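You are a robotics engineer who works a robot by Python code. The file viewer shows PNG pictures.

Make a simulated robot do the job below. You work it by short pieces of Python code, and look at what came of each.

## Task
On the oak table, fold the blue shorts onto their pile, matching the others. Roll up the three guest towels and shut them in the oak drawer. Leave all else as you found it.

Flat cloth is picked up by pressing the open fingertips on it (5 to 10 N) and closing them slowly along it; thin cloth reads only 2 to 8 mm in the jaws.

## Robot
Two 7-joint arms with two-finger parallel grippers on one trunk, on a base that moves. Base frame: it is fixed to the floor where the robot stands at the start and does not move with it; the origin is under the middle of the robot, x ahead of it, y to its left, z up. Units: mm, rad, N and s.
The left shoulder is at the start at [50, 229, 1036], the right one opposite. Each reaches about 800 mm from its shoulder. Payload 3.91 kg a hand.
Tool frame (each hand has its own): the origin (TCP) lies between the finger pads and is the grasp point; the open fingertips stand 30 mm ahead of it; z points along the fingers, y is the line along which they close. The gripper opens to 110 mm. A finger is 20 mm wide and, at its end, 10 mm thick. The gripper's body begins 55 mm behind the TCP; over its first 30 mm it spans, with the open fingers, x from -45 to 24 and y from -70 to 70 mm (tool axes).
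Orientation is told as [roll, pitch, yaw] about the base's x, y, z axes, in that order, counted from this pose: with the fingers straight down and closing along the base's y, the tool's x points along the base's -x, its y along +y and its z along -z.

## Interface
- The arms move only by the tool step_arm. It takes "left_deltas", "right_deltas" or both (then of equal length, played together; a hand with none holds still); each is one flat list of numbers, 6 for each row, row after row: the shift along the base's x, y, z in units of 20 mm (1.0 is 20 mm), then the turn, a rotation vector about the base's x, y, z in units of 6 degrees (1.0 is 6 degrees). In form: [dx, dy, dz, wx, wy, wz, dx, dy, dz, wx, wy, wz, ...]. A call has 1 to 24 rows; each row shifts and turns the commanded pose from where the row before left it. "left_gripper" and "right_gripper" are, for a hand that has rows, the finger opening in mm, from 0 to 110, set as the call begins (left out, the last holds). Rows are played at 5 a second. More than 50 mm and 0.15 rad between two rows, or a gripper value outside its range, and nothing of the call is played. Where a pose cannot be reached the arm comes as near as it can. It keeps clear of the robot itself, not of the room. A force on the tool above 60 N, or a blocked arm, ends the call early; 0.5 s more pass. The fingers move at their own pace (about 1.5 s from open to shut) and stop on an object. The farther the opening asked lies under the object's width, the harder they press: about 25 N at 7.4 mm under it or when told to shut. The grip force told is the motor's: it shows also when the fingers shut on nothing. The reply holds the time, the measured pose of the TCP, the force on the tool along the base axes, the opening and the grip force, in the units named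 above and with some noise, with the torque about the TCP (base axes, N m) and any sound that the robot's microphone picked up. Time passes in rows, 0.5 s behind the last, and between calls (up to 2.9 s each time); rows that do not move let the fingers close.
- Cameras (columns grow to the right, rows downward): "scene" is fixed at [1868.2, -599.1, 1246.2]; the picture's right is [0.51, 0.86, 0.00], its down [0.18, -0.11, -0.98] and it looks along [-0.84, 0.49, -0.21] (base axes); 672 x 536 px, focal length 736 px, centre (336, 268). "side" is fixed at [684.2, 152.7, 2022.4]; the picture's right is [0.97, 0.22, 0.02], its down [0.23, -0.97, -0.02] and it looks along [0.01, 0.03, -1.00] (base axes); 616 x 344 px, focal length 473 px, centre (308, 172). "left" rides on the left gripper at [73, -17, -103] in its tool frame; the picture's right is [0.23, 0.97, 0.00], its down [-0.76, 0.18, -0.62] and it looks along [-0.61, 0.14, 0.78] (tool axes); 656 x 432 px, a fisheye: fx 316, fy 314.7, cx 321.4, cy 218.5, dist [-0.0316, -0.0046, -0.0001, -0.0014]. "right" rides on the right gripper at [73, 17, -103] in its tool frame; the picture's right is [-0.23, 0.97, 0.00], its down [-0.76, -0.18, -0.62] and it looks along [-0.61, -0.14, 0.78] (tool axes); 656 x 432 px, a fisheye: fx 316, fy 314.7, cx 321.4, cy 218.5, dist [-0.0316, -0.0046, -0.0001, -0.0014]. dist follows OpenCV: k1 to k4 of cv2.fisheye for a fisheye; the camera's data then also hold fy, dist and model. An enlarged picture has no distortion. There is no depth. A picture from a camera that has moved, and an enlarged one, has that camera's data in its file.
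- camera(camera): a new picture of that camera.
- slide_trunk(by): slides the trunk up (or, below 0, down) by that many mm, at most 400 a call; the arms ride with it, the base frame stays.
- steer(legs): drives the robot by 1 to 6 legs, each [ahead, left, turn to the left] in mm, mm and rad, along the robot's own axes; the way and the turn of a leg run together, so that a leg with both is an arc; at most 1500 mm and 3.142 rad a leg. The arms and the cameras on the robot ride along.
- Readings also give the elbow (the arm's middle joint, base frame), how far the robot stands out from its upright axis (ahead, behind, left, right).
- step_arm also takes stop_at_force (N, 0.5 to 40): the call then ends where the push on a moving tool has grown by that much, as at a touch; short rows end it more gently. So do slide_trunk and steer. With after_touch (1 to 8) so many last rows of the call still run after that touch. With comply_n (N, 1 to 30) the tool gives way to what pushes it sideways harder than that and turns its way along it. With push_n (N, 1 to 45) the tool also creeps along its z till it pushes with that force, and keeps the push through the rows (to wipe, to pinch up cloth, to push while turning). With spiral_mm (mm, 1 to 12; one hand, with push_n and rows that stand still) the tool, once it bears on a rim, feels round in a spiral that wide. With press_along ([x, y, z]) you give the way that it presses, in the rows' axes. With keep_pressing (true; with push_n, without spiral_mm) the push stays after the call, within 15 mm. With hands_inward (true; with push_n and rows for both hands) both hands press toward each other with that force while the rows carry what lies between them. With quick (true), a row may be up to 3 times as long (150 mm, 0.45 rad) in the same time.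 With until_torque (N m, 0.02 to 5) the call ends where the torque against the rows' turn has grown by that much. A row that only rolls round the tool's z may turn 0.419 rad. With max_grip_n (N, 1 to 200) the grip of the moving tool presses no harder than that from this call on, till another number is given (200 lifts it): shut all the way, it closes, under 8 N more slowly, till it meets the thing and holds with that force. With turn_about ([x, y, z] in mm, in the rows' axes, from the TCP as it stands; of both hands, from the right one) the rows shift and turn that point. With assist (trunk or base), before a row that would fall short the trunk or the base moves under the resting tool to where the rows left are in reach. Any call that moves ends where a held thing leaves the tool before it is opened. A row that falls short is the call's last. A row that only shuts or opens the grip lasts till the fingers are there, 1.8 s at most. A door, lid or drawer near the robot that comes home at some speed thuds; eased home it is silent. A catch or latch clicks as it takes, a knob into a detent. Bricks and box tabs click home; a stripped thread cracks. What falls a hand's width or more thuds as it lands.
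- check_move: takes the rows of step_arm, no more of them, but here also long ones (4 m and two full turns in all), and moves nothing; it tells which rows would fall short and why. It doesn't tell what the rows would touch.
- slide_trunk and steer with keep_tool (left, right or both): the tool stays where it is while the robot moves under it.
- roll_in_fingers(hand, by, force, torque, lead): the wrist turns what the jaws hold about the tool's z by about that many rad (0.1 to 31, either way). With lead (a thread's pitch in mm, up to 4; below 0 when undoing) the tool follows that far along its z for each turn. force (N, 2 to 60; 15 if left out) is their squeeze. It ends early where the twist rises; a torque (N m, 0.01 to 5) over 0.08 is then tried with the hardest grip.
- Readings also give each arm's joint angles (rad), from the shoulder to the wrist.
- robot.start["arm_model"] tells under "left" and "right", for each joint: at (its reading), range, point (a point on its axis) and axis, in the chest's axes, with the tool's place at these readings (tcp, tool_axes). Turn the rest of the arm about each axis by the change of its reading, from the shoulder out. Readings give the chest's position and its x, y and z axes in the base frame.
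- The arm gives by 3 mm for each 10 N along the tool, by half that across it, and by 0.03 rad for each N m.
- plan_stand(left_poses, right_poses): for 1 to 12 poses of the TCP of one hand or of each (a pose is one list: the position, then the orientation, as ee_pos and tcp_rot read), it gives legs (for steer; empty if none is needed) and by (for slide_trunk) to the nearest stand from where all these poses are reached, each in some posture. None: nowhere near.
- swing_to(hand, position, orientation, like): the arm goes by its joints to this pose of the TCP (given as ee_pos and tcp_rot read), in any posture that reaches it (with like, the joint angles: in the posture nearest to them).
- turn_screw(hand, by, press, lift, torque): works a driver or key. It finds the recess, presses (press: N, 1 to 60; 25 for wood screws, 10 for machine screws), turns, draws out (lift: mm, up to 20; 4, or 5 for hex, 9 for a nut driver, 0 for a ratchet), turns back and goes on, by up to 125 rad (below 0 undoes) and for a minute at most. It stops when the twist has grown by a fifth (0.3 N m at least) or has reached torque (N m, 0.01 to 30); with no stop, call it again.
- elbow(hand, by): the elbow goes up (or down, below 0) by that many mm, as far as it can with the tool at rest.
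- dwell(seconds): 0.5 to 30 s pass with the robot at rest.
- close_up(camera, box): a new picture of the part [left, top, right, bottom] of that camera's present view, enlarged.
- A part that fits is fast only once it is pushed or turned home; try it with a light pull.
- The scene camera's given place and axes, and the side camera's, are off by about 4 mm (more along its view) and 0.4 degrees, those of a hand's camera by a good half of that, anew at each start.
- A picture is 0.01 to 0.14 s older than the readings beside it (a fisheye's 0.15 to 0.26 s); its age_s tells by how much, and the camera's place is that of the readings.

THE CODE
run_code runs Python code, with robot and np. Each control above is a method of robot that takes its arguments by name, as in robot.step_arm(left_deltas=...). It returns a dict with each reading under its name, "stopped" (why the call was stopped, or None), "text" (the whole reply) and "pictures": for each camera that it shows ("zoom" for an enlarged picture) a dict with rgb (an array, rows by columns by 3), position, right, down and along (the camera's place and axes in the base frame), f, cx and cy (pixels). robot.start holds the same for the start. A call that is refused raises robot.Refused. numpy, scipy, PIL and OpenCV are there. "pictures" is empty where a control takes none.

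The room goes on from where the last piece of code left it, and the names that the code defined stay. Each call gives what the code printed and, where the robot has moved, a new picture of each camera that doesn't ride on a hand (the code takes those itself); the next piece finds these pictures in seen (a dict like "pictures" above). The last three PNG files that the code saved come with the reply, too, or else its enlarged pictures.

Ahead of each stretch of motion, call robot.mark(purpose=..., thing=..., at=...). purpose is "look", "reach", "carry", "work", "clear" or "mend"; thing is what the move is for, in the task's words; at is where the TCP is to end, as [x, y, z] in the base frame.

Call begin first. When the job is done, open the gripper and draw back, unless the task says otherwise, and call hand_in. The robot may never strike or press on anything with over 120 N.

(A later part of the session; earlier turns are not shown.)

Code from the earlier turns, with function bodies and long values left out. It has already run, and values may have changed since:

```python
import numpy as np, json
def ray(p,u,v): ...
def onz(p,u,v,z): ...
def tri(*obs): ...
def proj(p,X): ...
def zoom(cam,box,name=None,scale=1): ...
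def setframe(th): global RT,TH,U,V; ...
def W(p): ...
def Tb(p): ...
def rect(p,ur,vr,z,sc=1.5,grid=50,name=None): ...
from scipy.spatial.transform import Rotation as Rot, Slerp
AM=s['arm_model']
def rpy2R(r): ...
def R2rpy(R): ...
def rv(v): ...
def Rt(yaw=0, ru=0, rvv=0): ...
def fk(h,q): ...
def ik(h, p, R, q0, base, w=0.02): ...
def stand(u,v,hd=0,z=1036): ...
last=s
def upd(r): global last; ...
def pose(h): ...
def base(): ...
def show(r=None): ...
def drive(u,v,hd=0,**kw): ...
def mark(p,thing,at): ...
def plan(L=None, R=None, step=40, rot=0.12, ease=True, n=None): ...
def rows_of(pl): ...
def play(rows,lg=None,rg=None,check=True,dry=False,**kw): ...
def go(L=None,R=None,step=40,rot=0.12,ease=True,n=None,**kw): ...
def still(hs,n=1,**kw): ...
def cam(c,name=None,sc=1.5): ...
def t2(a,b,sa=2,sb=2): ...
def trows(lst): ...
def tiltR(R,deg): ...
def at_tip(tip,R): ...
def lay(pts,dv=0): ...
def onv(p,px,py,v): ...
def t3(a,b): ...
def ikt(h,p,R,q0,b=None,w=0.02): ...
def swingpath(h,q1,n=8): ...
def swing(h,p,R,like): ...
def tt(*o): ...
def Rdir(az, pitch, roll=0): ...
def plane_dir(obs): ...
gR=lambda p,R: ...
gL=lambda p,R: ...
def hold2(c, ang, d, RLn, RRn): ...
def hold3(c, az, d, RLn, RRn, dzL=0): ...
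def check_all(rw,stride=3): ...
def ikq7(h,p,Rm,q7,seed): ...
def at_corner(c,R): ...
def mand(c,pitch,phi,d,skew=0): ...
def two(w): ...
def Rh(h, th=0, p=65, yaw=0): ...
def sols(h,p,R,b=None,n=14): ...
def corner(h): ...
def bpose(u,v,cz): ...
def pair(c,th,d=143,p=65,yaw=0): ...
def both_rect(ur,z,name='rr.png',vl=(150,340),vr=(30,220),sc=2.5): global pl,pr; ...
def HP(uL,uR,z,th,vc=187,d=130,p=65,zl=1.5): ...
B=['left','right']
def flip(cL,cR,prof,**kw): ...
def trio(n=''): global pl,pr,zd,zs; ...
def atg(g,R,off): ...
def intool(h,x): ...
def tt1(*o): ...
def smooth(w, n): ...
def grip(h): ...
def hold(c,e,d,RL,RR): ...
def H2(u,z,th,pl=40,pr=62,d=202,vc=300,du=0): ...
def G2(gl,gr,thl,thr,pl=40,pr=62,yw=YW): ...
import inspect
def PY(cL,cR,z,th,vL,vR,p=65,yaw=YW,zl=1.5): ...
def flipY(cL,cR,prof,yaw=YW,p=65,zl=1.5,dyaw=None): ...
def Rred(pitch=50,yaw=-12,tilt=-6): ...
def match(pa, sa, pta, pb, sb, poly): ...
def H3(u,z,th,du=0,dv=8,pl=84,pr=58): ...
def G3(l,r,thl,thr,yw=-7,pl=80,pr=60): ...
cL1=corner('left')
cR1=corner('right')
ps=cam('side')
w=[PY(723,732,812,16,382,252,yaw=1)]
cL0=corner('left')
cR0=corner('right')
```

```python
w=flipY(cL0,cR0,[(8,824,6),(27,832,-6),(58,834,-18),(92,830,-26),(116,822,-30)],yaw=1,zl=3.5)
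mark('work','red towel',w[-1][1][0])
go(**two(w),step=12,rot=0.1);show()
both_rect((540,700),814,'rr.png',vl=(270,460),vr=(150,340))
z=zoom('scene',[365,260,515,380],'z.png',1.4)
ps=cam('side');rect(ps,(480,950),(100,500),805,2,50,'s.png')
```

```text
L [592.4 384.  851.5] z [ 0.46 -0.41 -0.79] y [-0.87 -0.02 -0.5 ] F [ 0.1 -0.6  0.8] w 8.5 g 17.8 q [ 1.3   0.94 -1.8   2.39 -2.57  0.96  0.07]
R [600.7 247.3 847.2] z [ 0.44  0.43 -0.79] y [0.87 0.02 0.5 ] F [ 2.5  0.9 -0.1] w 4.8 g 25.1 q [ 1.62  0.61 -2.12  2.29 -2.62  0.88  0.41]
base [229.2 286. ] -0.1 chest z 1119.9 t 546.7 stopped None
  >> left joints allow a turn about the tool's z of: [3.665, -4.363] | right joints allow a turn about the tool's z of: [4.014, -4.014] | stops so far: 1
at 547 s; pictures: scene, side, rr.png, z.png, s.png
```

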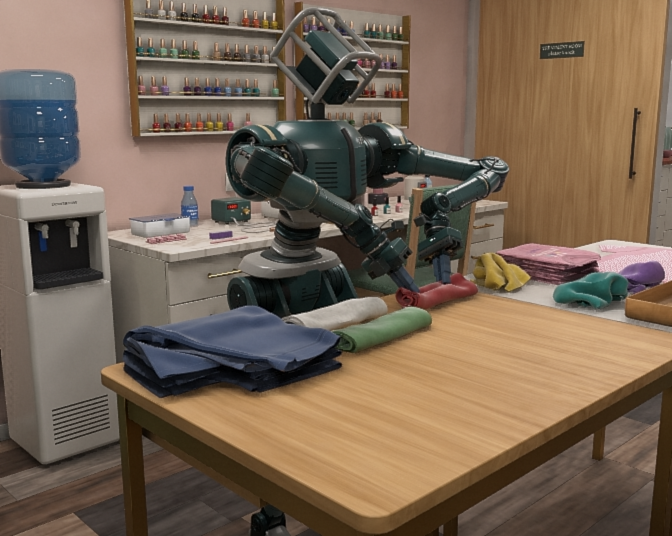

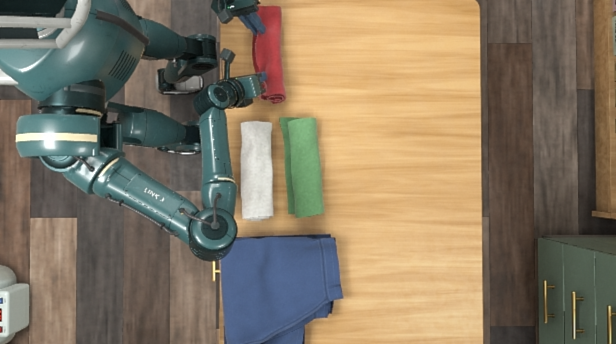

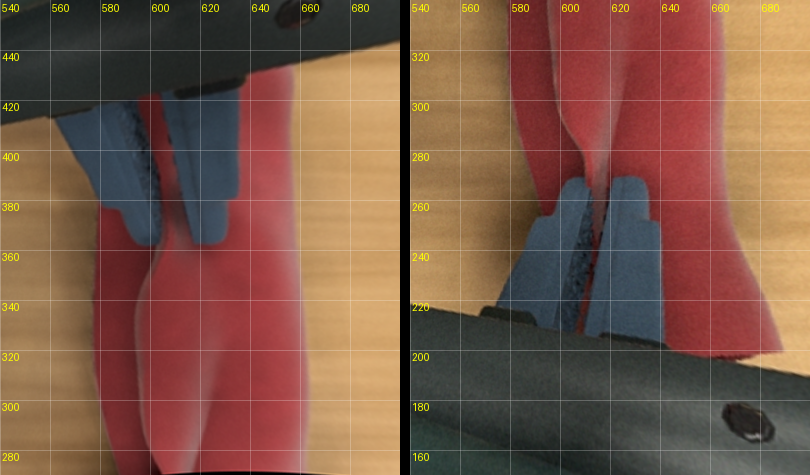

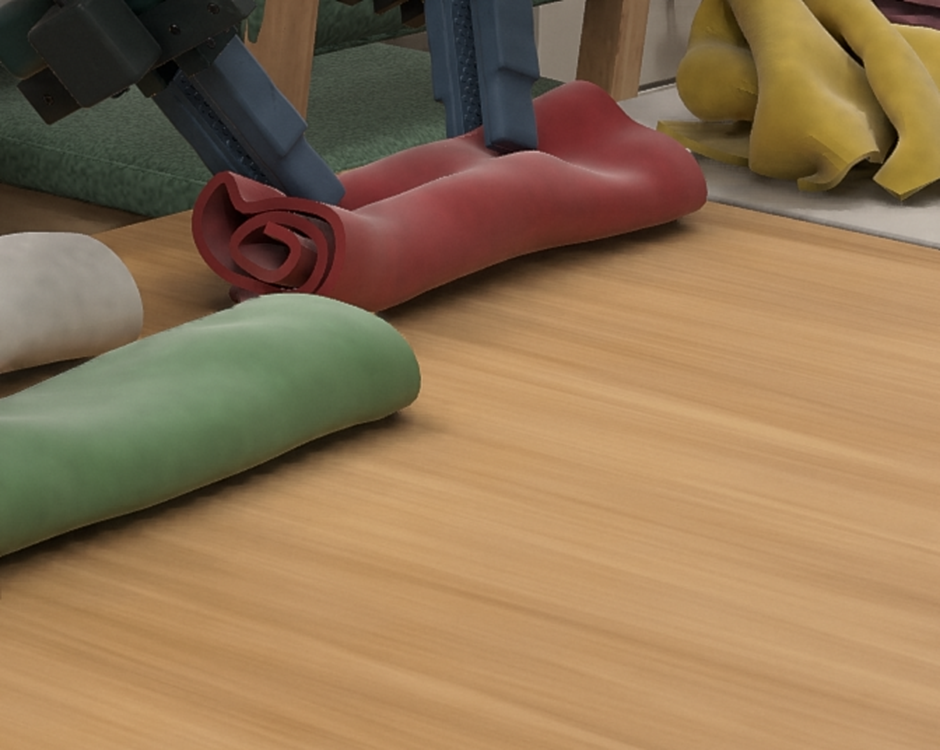

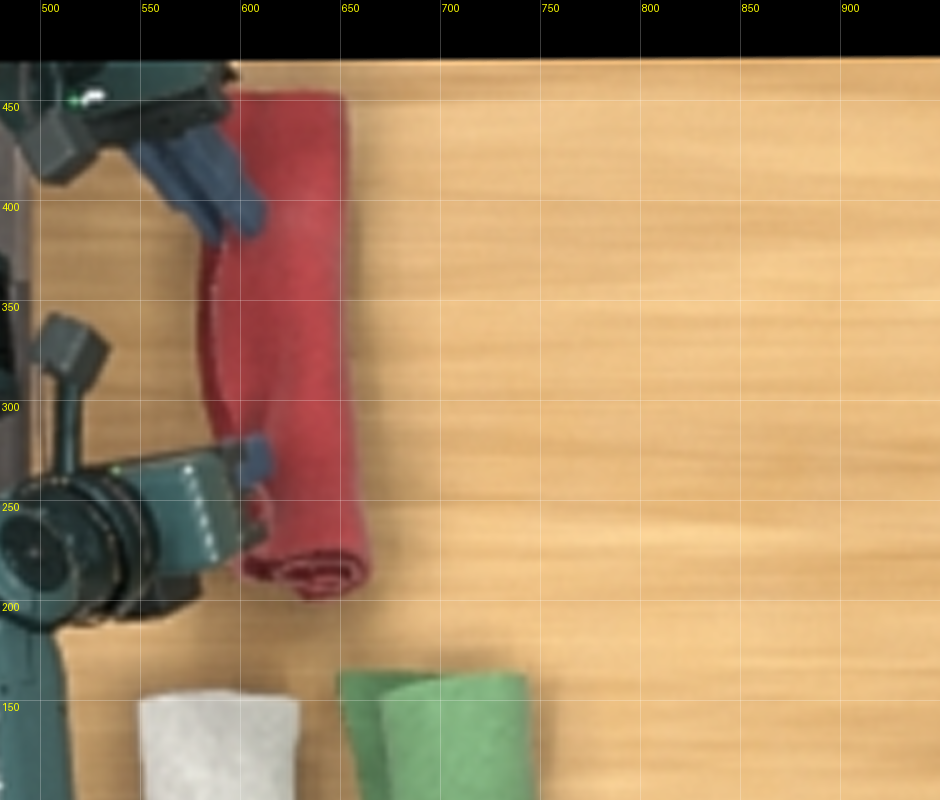

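```python
def chk(h,wps):
    p0,R0=pose(h);rows=[]
    for p,Rm in wps:
        p=np.array(p,float)
        rows.append(np.r_[W(p-p0)/20,Rot.from_matrix(Rm@R0.T).as_rotvec()/np.radians(6)]);p0,R0=p,Rm
    return robot.check_move(**{h+'_deltas':[float(x) for x in np.array(rows).ravel()]})['text']
for p in (90,105,120):
  for th1 in (-45,-20,0):
    Rg=Rh('right',-48,p)
    wps=[((600,230,940),Rh('right',-25,70)),((500,0,950),Rh('right',-35,(70+p)/2)),((425,-170,790),Rg),((470,-180,719),Rg),((380,-180,719),Rh('right',(-48+th1)/2-6,p)),((270,-180,719),Rh('right',th1,p)),((150,-180,719),Rh('right',th1,p))]
    print(p,th1,chk('right',wps)[:200])
zh=zoom('side',[190,205,250,295],'z1.png',1.6)
```

```text
90 -45 right hand would fall short: row 2, 3, 4, 5, 6, 7 (row 2: joint 4 at its end (1 is at the shoulder); short by 197.0 mm and 0.192 rad; another posture of the arm reaches the last pose; with assist the 
90 -20 right hand would fall short: row 2, 3, 4, 5, 6, 7 (row 2: joint 4 at its end (1 is at the shoulder); short by 197.0 mm and 0.192 rad; another posture of the arm reaches the last pose; with assist the 
90 0 right hand would fall short: row 2, 3, 4, 5, 6, 7 (row 2: joint 4 at its end (1 is at the shoulder); short by 197.0 mm and 0.192 rad; another posture of the arm reaches the last pose; with assist the 
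105 -45 right hand would fall short: row 2, 3, 4, 5, 6, 7 (row 2: joint 4 at its end (1 is at the shoulder); short by 196.0 mm and 0.262 rad; another posture of the arm reaches the last pose; with assist the 
105 -20 right hand would fall short: row 2, 3, 4, 5, 6, 7 (row 2: joint 4 at its end (1 is at the shoulder); short by 196.0 mm and 0.262 rad; another posture of the arm reaches the last pose; with assist the 
105 0 right hand would fall short: row 2, 3, 4, 5, 6, 7 (row 2: joint 4 at its end (1 is at the shoulder); short by 196.0 mm and 0.262 rad; another posture of the arm reaches the last pose; with assist the 
120 -45 right hand would fall short: row 2, 3, 4, 5, 6, 7 (row 2: joint 4 at its end (1 is at the shoulder); short by 194.0 mm and 0.367 rad; another posture of the arm reaches the last pose; with assist the 
120 -20 right hand would fall short: row 2, 3, 4, 5, 6, 7 (row 2: joint 4 at its end (1 is at the shoulder); short by 194.0 mm and 0.367 rad; another posture of the arm reaches the last pose; with assist the 
120 0 right hand would fall short: row 2, 3, 4, 5, 6, 7 (row 2: joint 4 at its end (1 is at the shoulder); short by 194.0 mm and 0.367 rad; another posture of the arm reaches the last pose; with assist the
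at 547 s; pictures: scene, side, z1.png
```

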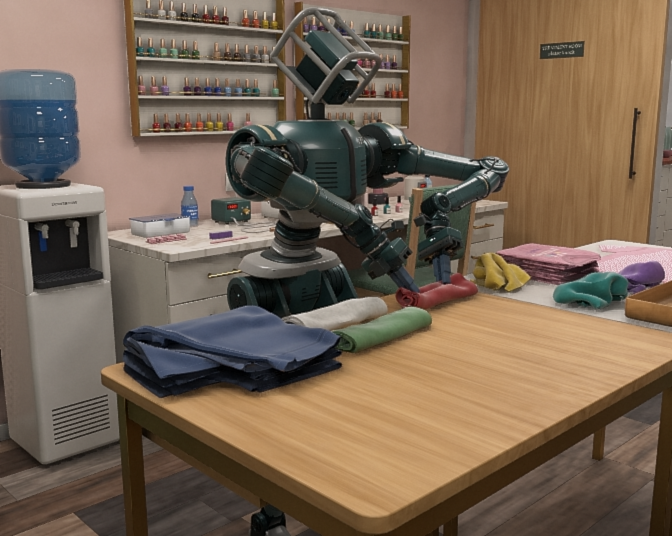

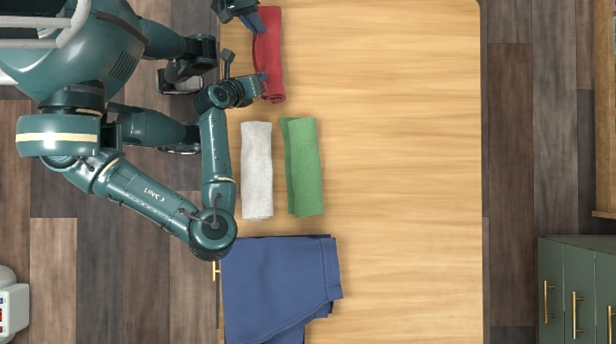

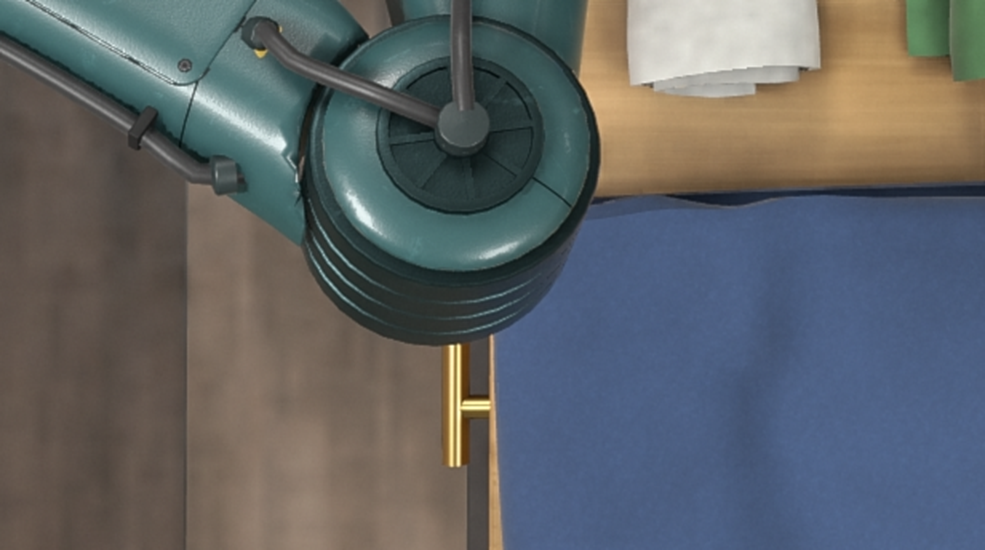

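```python
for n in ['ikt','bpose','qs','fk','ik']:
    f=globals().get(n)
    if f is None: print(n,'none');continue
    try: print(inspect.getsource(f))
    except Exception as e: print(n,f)
am=robot.start['arm_model']['right']
for k in am: print(k,np.round(np.array(am[k],float),2).tolist() if k!='slides' else am[k])
```

```text
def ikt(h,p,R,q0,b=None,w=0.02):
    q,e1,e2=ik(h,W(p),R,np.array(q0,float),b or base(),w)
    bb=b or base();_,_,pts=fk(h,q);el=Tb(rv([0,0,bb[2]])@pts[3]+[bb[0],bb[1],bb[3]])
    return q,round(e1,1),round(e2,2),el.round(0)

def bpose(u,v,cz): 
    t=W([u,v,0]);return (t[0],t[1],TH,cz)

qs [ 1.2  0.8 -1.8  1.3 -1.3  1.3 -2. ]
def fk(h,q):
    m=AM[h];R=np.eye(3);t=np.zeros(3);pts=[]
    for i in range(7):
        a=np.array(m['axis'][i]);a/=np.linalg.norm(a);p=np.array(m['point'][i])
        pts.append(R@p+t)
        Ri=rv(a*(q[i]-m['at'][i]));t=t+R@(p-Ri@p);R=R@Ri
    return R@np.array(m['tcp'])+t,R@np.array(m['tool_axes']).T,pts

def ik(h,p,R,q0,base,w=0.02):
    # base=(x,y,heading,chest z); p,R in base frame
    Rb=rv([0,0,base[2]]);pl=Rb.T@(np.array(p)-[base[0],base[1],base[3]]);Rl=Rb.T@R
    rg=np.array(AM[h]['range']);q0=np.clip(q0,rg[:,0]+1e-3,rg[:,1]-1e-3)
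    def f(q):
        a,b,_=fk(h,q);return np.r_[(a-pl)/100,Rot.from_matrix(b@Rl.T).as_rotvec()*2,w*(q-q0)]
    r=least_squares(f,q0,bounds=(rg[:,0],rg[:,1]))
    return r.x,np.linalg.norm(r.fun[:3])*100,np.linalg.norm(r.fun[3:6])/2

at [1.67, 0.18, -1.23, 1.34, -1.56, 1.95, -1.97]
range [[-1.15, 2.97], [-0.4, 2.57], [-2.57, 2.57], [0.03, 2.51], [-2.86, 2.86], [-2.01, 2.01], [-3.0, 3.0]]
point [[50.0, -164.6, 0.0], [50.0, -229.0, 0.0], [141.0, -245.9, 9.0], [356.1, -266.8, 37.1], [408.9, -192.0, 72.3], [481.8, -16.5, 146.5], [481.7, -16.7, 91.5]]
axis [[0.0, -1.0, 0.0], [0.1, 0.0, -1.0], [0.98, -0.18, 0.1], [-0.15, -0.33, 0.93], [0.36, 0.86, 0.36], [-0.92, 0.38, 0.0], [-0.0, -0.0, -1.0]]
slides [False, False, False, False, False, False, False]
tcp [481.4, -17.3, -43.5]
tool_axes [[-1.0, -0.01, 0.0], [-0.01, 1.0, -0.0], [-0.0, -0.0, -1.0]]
at 547 s; pictures: none, as the robot has not moved
```

```python
for name,off in (('back90',np.array([90,0,0])),('up120',np.array([0,0,-120])),('here',np.zeros(3))):
  for p in (90,110):
    for th1 in (-30,0):
        Rg=Rh('right',-48,p)
        wps=[((680,180,920),Rh('right',-15,70)),((640,-60,950),Rh('right',-10,(70+p)/2)),((500,-200,930),Rh('right',-25,p)),((425,-185,800),Rg),((470,-180,719),Rg),((380,-180,719),Rh('right',(-48+th1)/2-6,p)),((270,-180,719),Rh('right',th1,p)),((150,-180,719),Rh('right',th1,p))]
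        wps=[(np.array(a)+(off if i>0 else 0),b) for i,(a,b) in enumerate(wps)]
        print(name,p,th1,chk('right',wps)[:170])
```

```text
back90 90 -30 right hand would fall short: row 5, 6, 8 (row 5: joint 2, 3 at its end (1 is at the shoulder); short by 52.0 mm and 0.0 rad; another posture of the arm reaches the last p
back90 90 0 right hand would fall short: row 5, 6 (row 5: joint 2, 3 at its end (1 is at the shoulder); short by 52.0 mm and 0.0 rad; another posture of the arm reaches the last pose
back90 110 -30 right hand would fall short: row 4, 5, 6, 7, 8 (row 4: joint 3, 5 at its end (1 is at the shoulder); short by 28.0 mm and 0.07 rad; another posture of the arm reaches the
back90 110 0 right hand would fall short: row 4, 5, 6, 7, 8 (row 4: joint 3, 5 at its end (1 is at the shoulder); short by 28.0 mm and 0.07 rad; another posture of the arm reaches the
up120 90 -30 right hand would fall short: row 4, 5, 6, 7, 8 (row 4: joint 2, 3 at its end (1 is at the shoulder); short by 45.0 mm and 0.122 rad; another posture of the arm reaches th
up120 90 0 right hand would fall short: row 4, 5, 6, 7, 8 (row 4: joint 2, 3 at its end (1 is at the shoulder); short by 45.0 mm and 0.122 rad; another posture of the arm reaches th
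up120 110 -30 right hand would fall short: row 4, 5, 6, 7, 8 (row 4: joint 3, 5 at its end (1 is at the shoulder); short by 111.0 mm and 0.279 rad; another posture of the arm reaches t
up120 110 0 right hand would fall short: row 4, 5, 6, 7, 8 (row 4: joint 3, 5 at its end (1 is at the shoulder); short by 111.0 mm and 0.279 rad; another posture of the arm reaches t
here 90 -30 right hand would fall short: row 5, 6, 7, 8 (row 5: joint 2, 3 at its end (1 is at the shoulder); short by 24.0 mm and 0.0 rad; another posture of the arm reaches the las
here 90 0 right hand would fall short: row 5, 6 (row 5: joint 2, 3 at its end (1 is at the shoulder); short by 24.0 mm and 0.0 rad; another posture of the arm reaches the last pose
here 110 -30 right hand would fall short: row 4, 5, 6, 7, 8 (row 4: joint 2, 5 at its end (1 is at the shoulder); short by 36.0 mm and 0.105 rad; another posture of the arm reaches th
here 110 0 right hand would fall short: row 4, 5, 6, 7, 8 (row 4: joint 2, 5 at its end (1 is at the shoulder); short by 36.0 mm and 0.105 rad; another posture of the arm reaches th
at 547 s; pictures: scene, side
```

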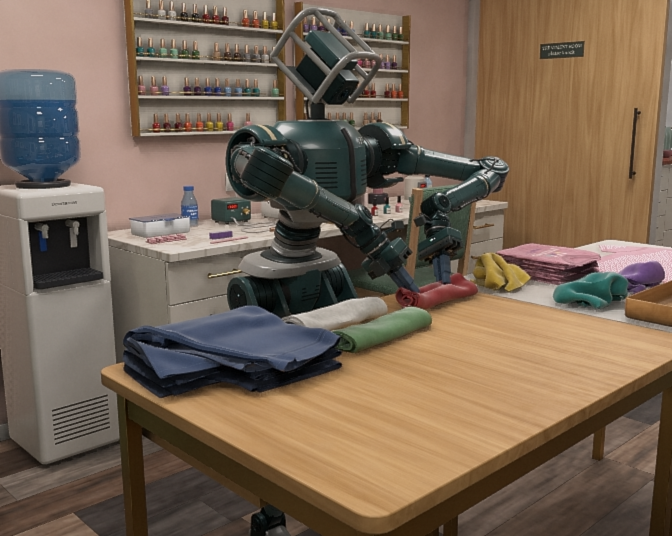

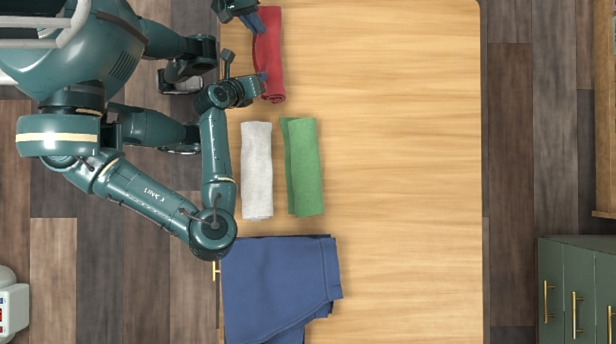

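```python
import re
def short(t): 
    m=re.search(r'row ([\d, ]+) \(row \d+: (.*?);',t);return 'OK' if 'every row' in t else (m.group(1)+' '+m.group(2)[:28] if m else t[:60])
for name,off in (('here',np.zeros(3)),('back90',np.array([90,0,0])),('down80',np.array([0,0,80])),('back90down80',np.array([90,0,80])),('right60',np.array([0,60,0]))):
  for p in (55,70,85):
    out=[]
    for th0 in (-35,-45):
        Rg=Rh('right',th0,p);th1=-5
        wps=[((680,180,920),Rh('right',-15,70)),((660,-60,950),Rh('right',-10,(70+p)/2)),((520,-200,930),Rh('right',-20,p)),((435,-185,800),Rg),((470,-180,719),Rg),((380,-180,719),Rh('right',(th0+th1)/2-4,p)),((270,-180,719),Rh('right',th1,p)),((150,-180,719),Rh('right',th1,p))]
        wps=[(np.array(a)+(off if i>0 else 0),b) for i,(a,b) in enumerate(wps)]
        out.append(short(chk('right',wps)))
    print(name,p,out)
```

```text
here 55 ['OK', 'OK']
here 70 ['OK', 'OK']
here 85 ['OK', '8 joint 3, 7 at its end (1 is ']
back90 55 ['OK', 'OK']
back90 70 ['OK', 'OK']
back90 85 ['OK', '5 joint 3 at its end (1 is at ']
down80 55 ['OK', 'OK']
down80 70 ['OK', 'OK']
down80 85 ['OK', 'OK']
back90down80 55 ['OK', 'OK']
back90down80 70 ['OK', 'OK']
back90down80 85 ['OK', 'OK']
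right60 55 ['OK', 'OK']
right60 70 ['OK', 'OK']
right60 85 ['5, 6, 8 joint 3, 5 at its end (1 is ', '5, 6, 8 joint 2, 3 at its end (1 is ']
at 547 s; pictures: scene, side
```

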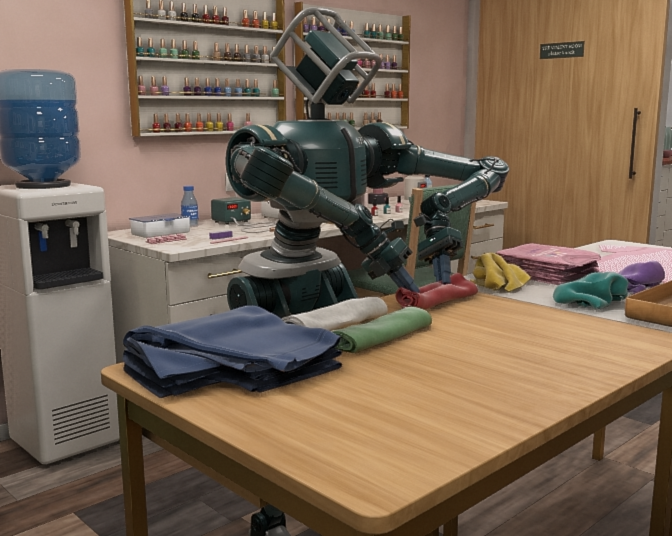

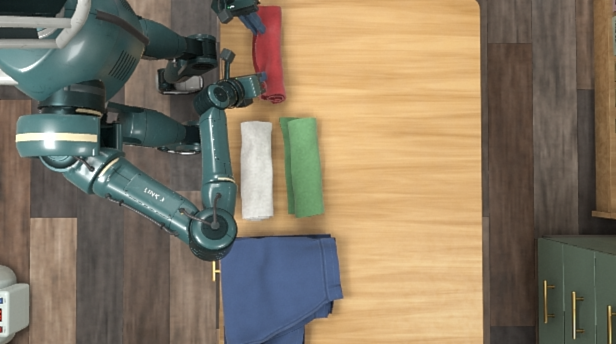

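```python
psn=cam('scene');ps=cam('side')
for q in [(42,465),(118,447),(10,440)]: print('cooler floor',Tb(onz(psn,*q,0)).round(0))
print('cooler top',tt((psn,1,103,192),(ps,1,30,285)),tt((psn,1,25,200),(ps,1,30,340)))
for zz in (0,600,1000): print(zz,Tb(onz(ps,30,285,zz)).round(0))
def elbows(h,wps,n=40):
    q=np.array(last[h+'_joint angles']);pl_=plan(**{h[0].upper():wps},n=n,ease=False)[h]
    for i,(p,r) in enumerate(zip(*pl_)):
        q,e1,e2,el=ikt(h,p,r.as_matrix(),q)
        if i%4==0: print(p.round(0),q.round(2),e1,el)
p=70;th0=-45;th1=-5;Rg=Rh('right',th0,p)
wps=[((680,180,920),Rh('right',-15,70)),((660,-60,950),Rh('right',-10,70)),((520,-200,930),Rh('right',-20,p)),((435,-185,800),Rg),((470,-180,719),Rg),((380,-180,719),Rh('right',(th0+th1)/2-4,p)),((270,-180,719),Rh('right',th1,p)),((150,-180,719),Rh('right',th1,p))]
elbows('right',wps,60)
```

```text
cooler floor [-793. -104.    0.]
cooler floor [-739.  161.    0.]
cooler floor [-1079.  -111.     0.]
cooler top (array([ 140., -233., 1052.]), [24.0, 24.0]) (array([ 117., -374., 1032.]), [48.5, 48.5])
0 [-434. -433.   -0.]
600 [ -97. -307.  600.]
1000 [ 127. -222. 1000.]
[601. 247. 847.] [ 1.62  0.61 -2.11  2.29 -2.62  0.88  0.42] 0.0 [ 543. -107. 1122.]
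[657. 216. 894.] [ 1.89  0.65 -2.15  2.13 -1.99  0.69  0.01] 0.0 [ 526. -119. 1190.]
[680. 152. 927.] [ 1.97  0.82 -2.12  2.02 -1.5   0.81 -0.47] 0.0 [ 490. -157. 1197.]
[675.  73. 941.] [ 2.01  1.05 -2.13  2.01 -1.37  0.93 -0.76] 0.0 [ 435. -204. 1183.]
[668.  -6. 948.] [ 2.06  1.25 -2.13  1.94 -1.28  1.08 -1.03] 0.0 [ 383. -233. 1163.]
[652. -84. 950.] [ 2.09  1.44 -2.12  1.87 -1.26  1.21 -1.26] 0.0 [ 333. -248. 1139.]
[ 604. -148.  945.] [ 2.13  1.71 -2.07  1.9  -1.33  1.33 -1.44] 0.0 [ 261. -252. 1098.]
[ 540. -195.  935.] [ 2.12  1.99 -1.97  1.94 -1.38  1.44 -1.64] 0.0 [ 188. -233. 1056.]
[ 479. -196.  896.] [ 2.11  2.35 -1.98  2.08 -1.44  1.34 -1.91] 0.0 [ 106. -175. 1007.]
[ 440. -188.  827.] [ 2.    2.57 -2.15  2.05 -1.35  1.03 -2.32] 0.0 [  55. -126. 1006.]
[ 452. -182.  751.] [ 2.08  2.54 -2.42  1.88 -1.29  0.82 -2.57] 0.0 [  70. -130.  986.]
[ 441. -180.  719.] [ 2.08  2.47 -2.5   1.84 -1.37  0.79 -2.48] 0.0 [  80. -144.  991.]
[ 364. -180.  719.] [ 1.86  2.5  -2.42  1.91 -1.42  0.87 -2.39] 0.0 [  53. -139. 1037.]
[ 303. -180.  719.] [ 1.7   2.47 -2.38  1.94 -1.49  0.94 -2.25] 0.0 [  48. -146. 1076.]
[ 230. -180.  719.] [ 1.58  2.55 -2.38  1.93 -1.5   0.98 -2.33] 0.0 [  29. -127. 1102.]
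[ 150. -180.  719.] [ 1.39  2.57 -2.46  1.84 -1.26  0.81 -2.66] 0.0 [  27. -122. 1149.]
at 547 s; pictures: none, as the robot has not moved
```

```python
z=zoom('side',[0,200,200,344],'z1.png',1.5)
print(ps['position'],ps['right'],ps['down'],ps['along'],ps['f'])
print(psn['position'],psn['right'],psn['down'],psn['along'],psn['f'])
print(proj(psn,W([[229,286,0],[-450,-450,0],[-450,-450,300],[495,-465,797],[495,-430,0]])).round(0))
```

```text
[ 684.2  152.7 2022.4] [0.97 0.22 0.02] [ 0.23 -0.97 -0.02] [ 0.01  0.03 -1.  ] 472.6
[1868.2 -599.1 1246.2] [0.51 0.86 0.  ] [ 0.18 -0.11 -0.98] [-0.84  0.49 -0.21] 736.3
[[315. 541.]
 [-28. 544.]
 [-39. 449.]
 [ 96. 368.]
 [139. 735.]]
at 547 s; pictures: z1.png
```

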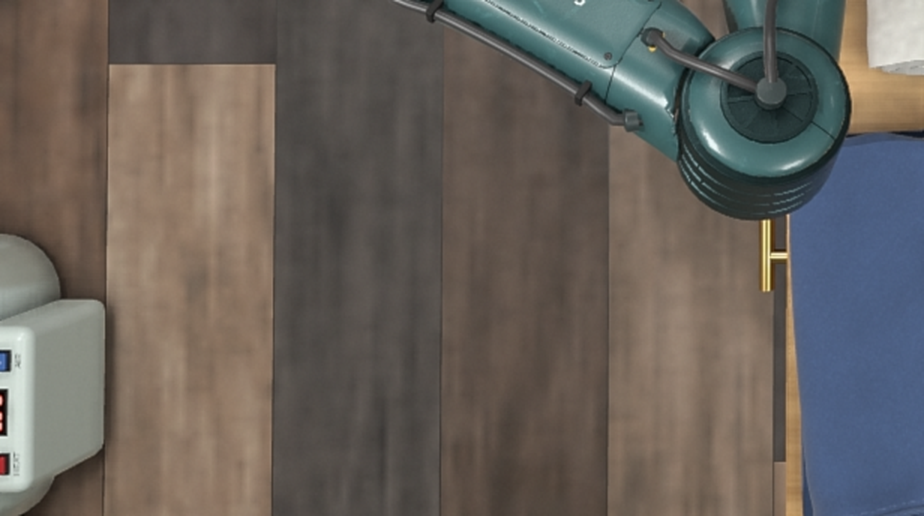

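```python
rgR=np.array(AM['right']['range']);mid=rgR.mean(1)
def posture(b,wps,q0,w=0.02):
    q=np.array(q0);out=[]
    for p,Rm in wps:
        for k in range(3):
            q,e1,e2,el=ikt('right',p,Rm,q*0.9+0.1*np.array([1.5,0.9,-1.7,1.6,-1.4,1.2,-1.0]),b)
        m=np.minimum(q-rgR[:,0],rgR[:,1]-q)
        out.append((np.round(p).astype(int).tolist(),q.round(1).tolist(),e1,round(m.min(),2),el.tolist()))
    return out
wps=[((660,-60,950),Rh('right',-10,70)),((520,-200,930),Rh('right',-20,70)),((470,-180,719),Rh('right',-45,70)),((300,-180,719),Rh('right',-15,70)),((160,-180,719),Rh('right',-5,70)),((290,-185,690),Rh('right',0,90)),((420,-185,690),Rh('right',0,90)),((450,-150,900),Rh('right',0,90)),((595,20,830),Rh('right',0,90)),((715,25,830),Rh('right',0,90)),((625,325,830),Rh('right',0,90))]
for bu,cz in ((229,1120),(120,1120),(120,1050),(60,1080)):
    print('base',bu,cz)
    for o in posture(bpose(bu,286,cz),wps,[2.0,1.2,-2.1,1.9,-1.3,1.1,-1.0]): print('  ',o)
```

```text
base 229 1120
   ([660, -60, 950], [1.9, 1.4, -2.0, 1.9, -1.3, 1.2, -1.2], np.float64(0.0), np.float64(0.61), [353.0, -244.0, 1140.0])
   ([520, -200, 930], [1.8, 2.0, -1.8, 2.0, -1.3, 1.3, -1.7], np.float64(0.0), np.float64(0.52), [161.0, -228.0, 1086.0])
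   ([470, -180, 719], [2.2, 2.5, -2.5, 1.8, -1.3, 0.8, -2.6], np.float64(0.0), np.float64(0.03), [90.0, -129.0, 958.0])
   ([300, -180, 719], [1.7, 2.5, -2.4, 1.9, -1.4, 0.9, -2.3], np.float64(0.0), np.float64(0.07), [43.0, -140.0, 1078.0])
   ([160, -180, 719], [1.4, 2.6, -2.4, 1.9, -1.3, 0.8, -2.6], np.float64(0.0), np.float64(0.0), [27.0, -123.0, 1145.0])
   ([290, -185, 690], [1.7, 2.4, -2.5, 2.1, -2.2, 0.9, -1.6], np.float64(0.0), np.float64(0.02), [67.0, -167.0, 1081.0])
   ([420, -185, 690], [1.6, 1.8, -2.5, 2.0, -2.0, 0.8, -1.2], np.float64(0.0), np.float64(0.08), [230.0, -249.0, 1104.0])
   ([450, -150, 900], [1.6, 2.0, -1.7, 2.4, -1.7, 1.5, -1.2], np.float64(0.0), np.float64(0.16), [161.0, -230.0, 1110.0])
   ([595, 20, 830], [1.4, 1.1, -1.8, 2.1, -1.8, 1.3, -0.6], np.float64(0.0), np.float64(0.39), [425.0, -216.0, 1096.0])
   ([715, 25, 830], [1.5, 0.9, -1.7, 1.6, -1.7, 1.3, -0.8], np.float64(0.0), np.float64(0.68), [494.0, -165.0, 1094.0])
   ([625, 325, 830], [1.4, 0.1, -1.7, 1.6, -1.7, 1.4, -0.1], np.float64(0.0), np.float64(0.54), [586.0, 32.0, 1076.0])
base 120 1120
   ([660, -60, 950], [1.8, 1.0, -1.9, 1.4, -1.1, 1.2, -1.3], np.float64(0.0), np.float64(0.67), [339.0, -201.0, 1153.0])
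   ([520, -200, 930], [1.8, 1.7, -1.8, 1.7, -1.2, 1.2, -1.7], np.float64(0.0), np.float64(0.76), [159.0, -253.0, 1113.0])
   ([470, -180, 719], [1.3, 1.6, -2.3, 1.6, -2.4, -0.3, -0.8], np.float64(0.0), np.float64(0.28), [186.0, -253.0, 1101.0])
   ([300, -180, 719], [-0.2, 1.9, -1.2, 1.9, -2.8, -0.3, -0.2], np.float64(0.0), np.float64(0.02), [190.0, -246.0, 1185.0])
   ([160, -180, 719], [-0.0, 1.9, -1.6, 1.9, -2.7, -0.3, -0.5], np.float64(0.0), np.float64(0.21), [169.0, -244.0, 1197.0])
   ([290, -185, 690], [0.4, 1.7, -1.5, 2.0, -2.1, 0.5, -1.0], np.float64(0.0), np.float64(0.51), [161.0, -253.0, 1143.0])
   ([420, -185, 690], [0.8, 1.5, -1.5, 1.7, -1.8, 0.8, -1.2], np.float64(0.0), np.float64(0.77), [207.0, -249.0, 1083.0])
   ([450, -150, 900], [1.2, 1.6, -1.3, 2.1, -1.6, 1.5, -1.1], np.float64(0.0), np.float64(0.46), [170.0, -254.0, 1126.0])
   ([595, 20, 830], [1.3, 0.9, -1.5, 1.7, -1.8, 1.4, -0.8], np.float64(0.0), np.float64(0.57), [370.0, -174.0, 1064.0])
   ([715, 25, 830], [1.4, 0.5, -1.6, 1.0, -1.7, 1.4, -1.1], np.float64(0.0), np.float64(0.6), [441.0, -87.0, 1070.0])
   ([625, 325, 830], [1.4, 0.0, -1.7, 1.1, -1.7, 1.4, -0.5], np.float64(0.0), np.float64(0.43), [476.0, 68.0, 1069.0])
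base 120 1050
   ([660, -60, 950], [1.9, 1.0, -1.9, 1.4, -1.1, 1.4, -1.3], np.float64(0.0), np.float64(0.65), [338.0, -198.0, 1106.0])
   ([520, -200, 930], [1.9, 1.7, -1.7, 1.7, -1.2, 1.4, -1.6], np.float64(0.0), np.float64(0.61), [163.0, -254.0, 1045.0])
   ([470, -180, 719], [2.1, 2.0, -2.6, 1.8, -1.2, 0.5, -2.3], np.float64(0.0), np.float64(0.0), [72.0, -228.0, 974.0])
   ([300, -180, 719], [1.6, 2.2, -2.1, 2.0, -1.4, 0.9, -2.0], np.float64(0.0), np.float64(0.35), [-4.0, -200.0, 1040.0])
   ([160, -180, 719], [1.4, 2.5, -2.1, 2.1, -1.4, 1.0, -2.2], np.float64(0.0), np.float64(0.08), [-63.0, -144.0, 1090.0])
   ([290, -185, 690], [1.4, 2.0, -2.2, 2.2, -2.0, 1.0, -1.3], np.float64(0.0), np.float64(0.34), [49.0, -229.0, 1055.0])
   ([420, -185, 690], [1.5, 1.6, -2.0, 1.9, -1.8, 1.0, -1.2], np.float64(0.0), np.float64(0.53), [175.0, -253.0, 1040.0])
   ([450, -150, 900], [1.8, 1.6, -1.6, 2.1, -1.5, 1.7, -1.1], np.float64(0.0), np.float64(0.3), [171.0, -254.0, 1049.0])
   ([595, 20, 830], [1.6, 0.9, -1.7, 1.7, -1.6, 1.5, -0.8], np.float64(0.0), np.float64(0.54), [372.0, -179.0, 1050.0])
   ([715, 25, 830], [1.6, 0.6, -1.7, 1.1, -1.5, 1.5, -1.1], np.float64(0.0), np.float64(0.53), [441.0, -95.0, 1048.0])
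   ([625, 325, 830], [1.6, 0.0, -1.7, 1.2, -1.5, 1.5, -0.4], np.float64(0.0), np.float64(0.45), [481.0, 63.0, 1053.0])
base 60 1080
   ([660, -60, 950], [1.8, 0.8, -1.8, 1.0, -1.1, 1.3, -1.5], np.float64(0.0), np.float64(0.66), [330.0, -158.0, 1122.0])
   ([520, -200, 930], [1.8, 1.5, -1.7, 1.5, -1.2, 1.3, -1.7], np.float64(0.0), np.float64(0.73), [159.0, -250.0, 1086.0])
   ([470, -180, 719], [-0.0, 1.5, -0.7, 1.6, -0.2, 0.3, -3.0], np.float64(0.1), np.float64(0.0), [124.0, -252.0, 1051.0])
   ([300, -180, 719], [0.2, 1.9, -1.2, 1.9, -0.6, 0.4, -2.4], np.float64(0.0), np.float64(0.6), [104.0, -245.0, 1152.0])
   ([160, -180, 719], [0.6, 2.0, -1.8, 2.0, -0.8, 0.4, -2.4], np.float64(0.0), np.float64(0.48), [35.0, -229.0, 1177.0])
   ([290, -185, 690], [0.9, 1.7, -1.7, 2.0, -1.9, 0.8, -1.2], np.float64(0.0), np.float64(0.51), [89.0, -253.0, 1093.0])
   ([420, -185, 690], [1.1, 1.4, -1.7, 1.7, -1.7, 1.0, -1.3], np.float64(0.0), np.float64(0.85), [176.0, -245.0, 1045.0])
   ([450, -150, 900], [1.5, 1.5, -1.5, 1.9, -1.6, 1.6, -1.2], np.float64(0.0), np.float64(0.4), [166.0, -249.0, 1079.0])
   ([595, 20, 830], [1.5, 0.8, -1.6, 1.4, -1.6, 1.5, -0.9], np.float64(0.0), np.float64(0.55), [345.0, -144.0, 1055.0])
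   ([715, 25, 830], [1.5, 0.2, -1.6, 0.3, -1.5, 1.5, -1.5], np.float64(0.0), np.float64(0.28), [416.0, 13.0, 1051.0])
   ([625, 325, 830], [1.5, -0.1, -1.7, 0.7, -1.5, 1.4, -0.7], np.float64(0.0), np.float64(0.28), [415.0, 113.0, 1056.0])
at 547 s; pictures: none, as the robot has not moved
```

```python
cL1=corner('left');cR1=corner('right')
w=flipY(cL1,cR1,[(6,828,-29),(13,837,-26),(16,851,-21),(13,870,-16)],yaw=1)
mark('clear','red towel',w[-1][1][0])
go(**two(w),step=14,rot=0.12,ease=False,lg=48,rg=48)
pL,_=pose('left');pR,_=pose('right')
wl=[(pL+[0,40,45],Rh('left',-14,60)),(np.array([600,520,1000]),Rh('left',-12,50))]
wr=[(pR+[45,-60,40],Rh('right',-12,68)),(np.array([690,-60,965]),Rh('right',-12,70))]
mark('reach','oak drawer',[470,-185,719])
go(L=wl,R=wr,step=38);show()
z=zoom('scene',[365,260,515,380],'z.png',1.4)
ps=cam('side');rect(ps,(450,950),(-150,500),812,1.5,50,'s.png')
```

```text
L [600.  520.1 999.5] z [ 0.16 -0.64 -0.75] y [-0.98 -0.   -0.21] F [-0.4  0.1 -0.3] w 47.6 g 0.0 q [ 1.61  1.47 -1.53  2.18 -1.08  1.06 -1.03]
R [689.8 -60.4 964.8] z [ 0.2   0.34 -0.92] y [ 0.98 -0.    0.21] F [ 1.3  0.8 -0.8] w 48.1 g 0.0 q [ 2.1   1.28 -2.15  1.77 -1.19  1.15 -1.23]
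base [229.2 286. ] -0.1 chest z 1120.1 t 551.0 stopped None
  >> left joints allow a turn about the tool's z of: [1.92, -4.014] | right joints allow a turn about the tool's z of: [4.189, -1.745] | stops so far: 1
at 551 s; pictures: scene, side, z.png, s.png
```

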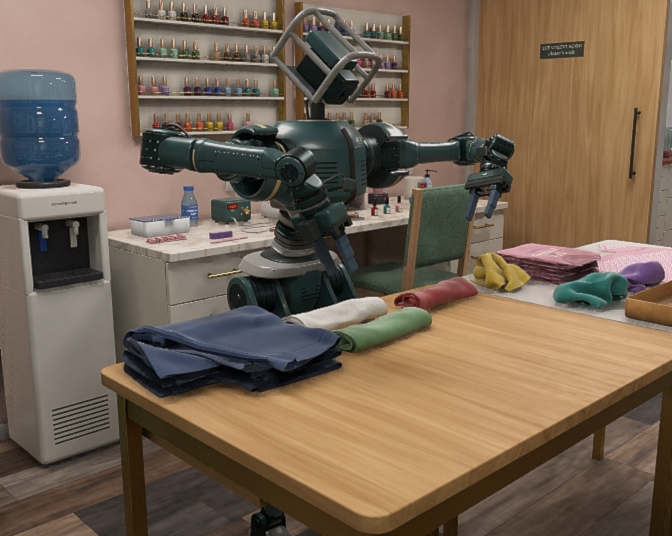

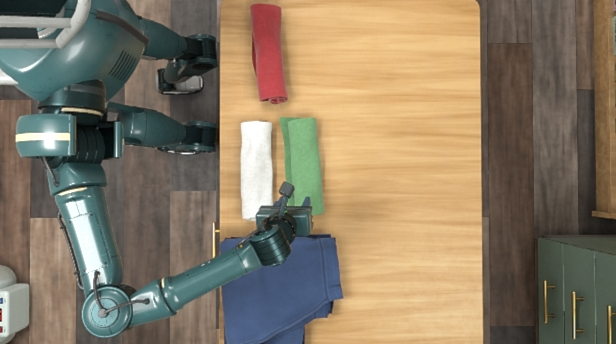

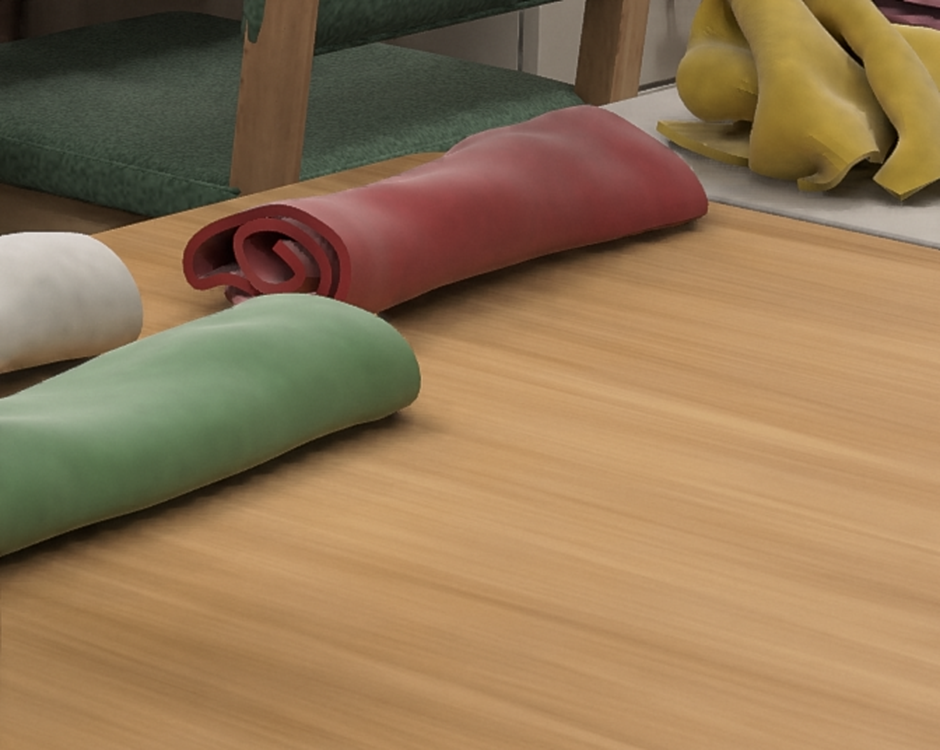

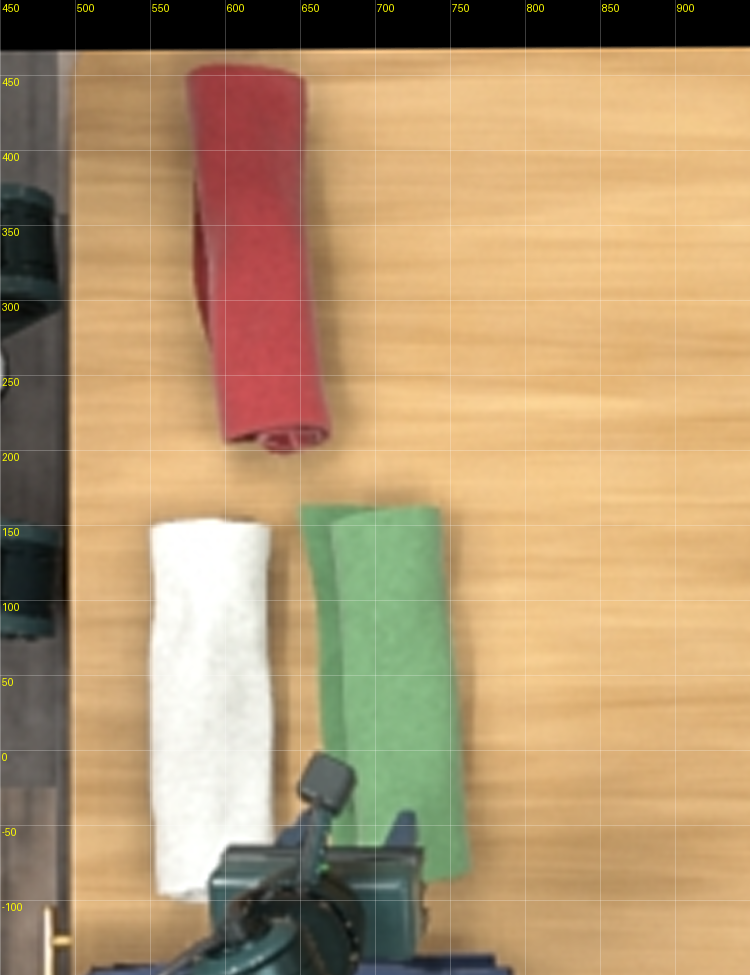

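```python
drive(120,286)
Rg=Rh('right',-45,70)
wr=[(np.array([470,-150,945]),Rh('right',-22,70)),(np.array([410,-185,850]),Rh('right',-38,70)),(np.array([412,-190,780]),Rg)]
rw=rows_of(plan(R=wr,step=36));print(check_all(rw))
play(rw,rg=36);show()
pr=cam('right','r.png')
```

```text
(1, 'every row is in reach')
L [490.9 521.  999.6] z [ 0.16 -0.64 -0.75] y [-0.98 -0.   -0.21] F [-0.3  0.5  0.1] w 47.6 g 0.0 q [ 1.61  1.47 -1.53  2.18 -1.08  1.06 -1.03]
R [ 412.  -189.9  779.3] z [ 0.67  0.34 -0.66] y [0.7  0.   0.71] F [ 2.8  0.8 -0.6] w 36.1 g 0.1 q [ 2.21  2.37 -2.45  1.86 -1.37  0.81 -2.35]
base [118.  287.7] 0.1 chest z 1120.2 t 555.2 stopped None
  >> right joints allow a turn about the tool's z of: [6.283, -0.698] | stops so far: 1
at 555 s; pictures: scene, side, r.png
```

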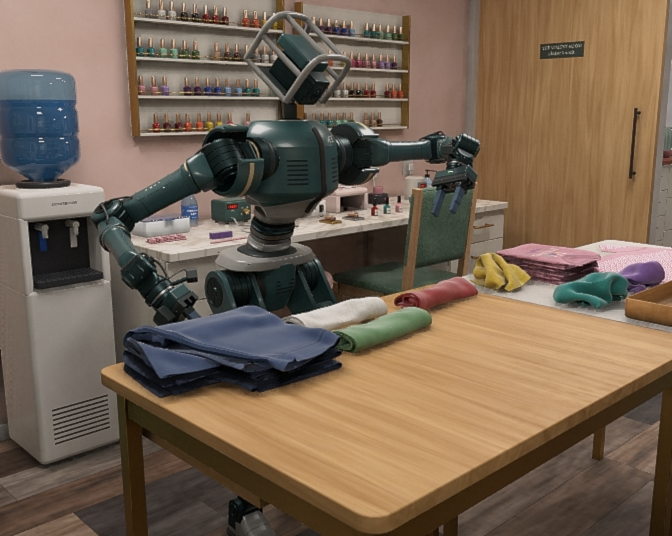

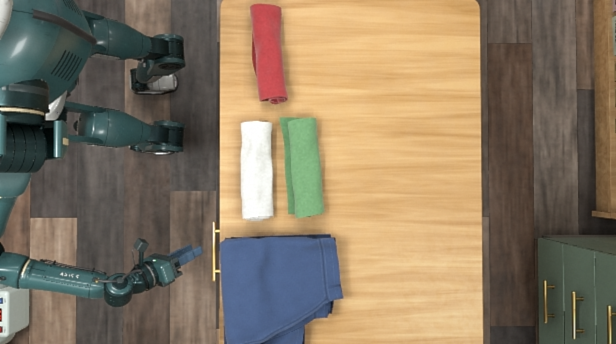

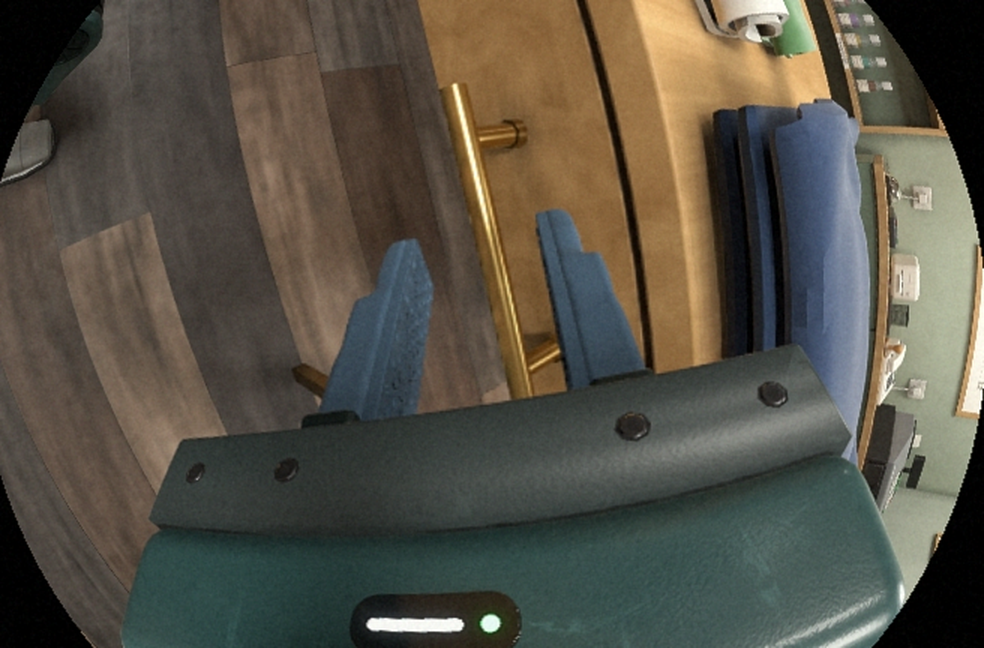

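```python
zr=zoom('right',[270,30,420,180],'z1.png',1.4)
zh=zoom('side',[190,205,250,295],'z2.png',1.6)
```

```text
at 555 s; pictures: z1.png, z2.png
```

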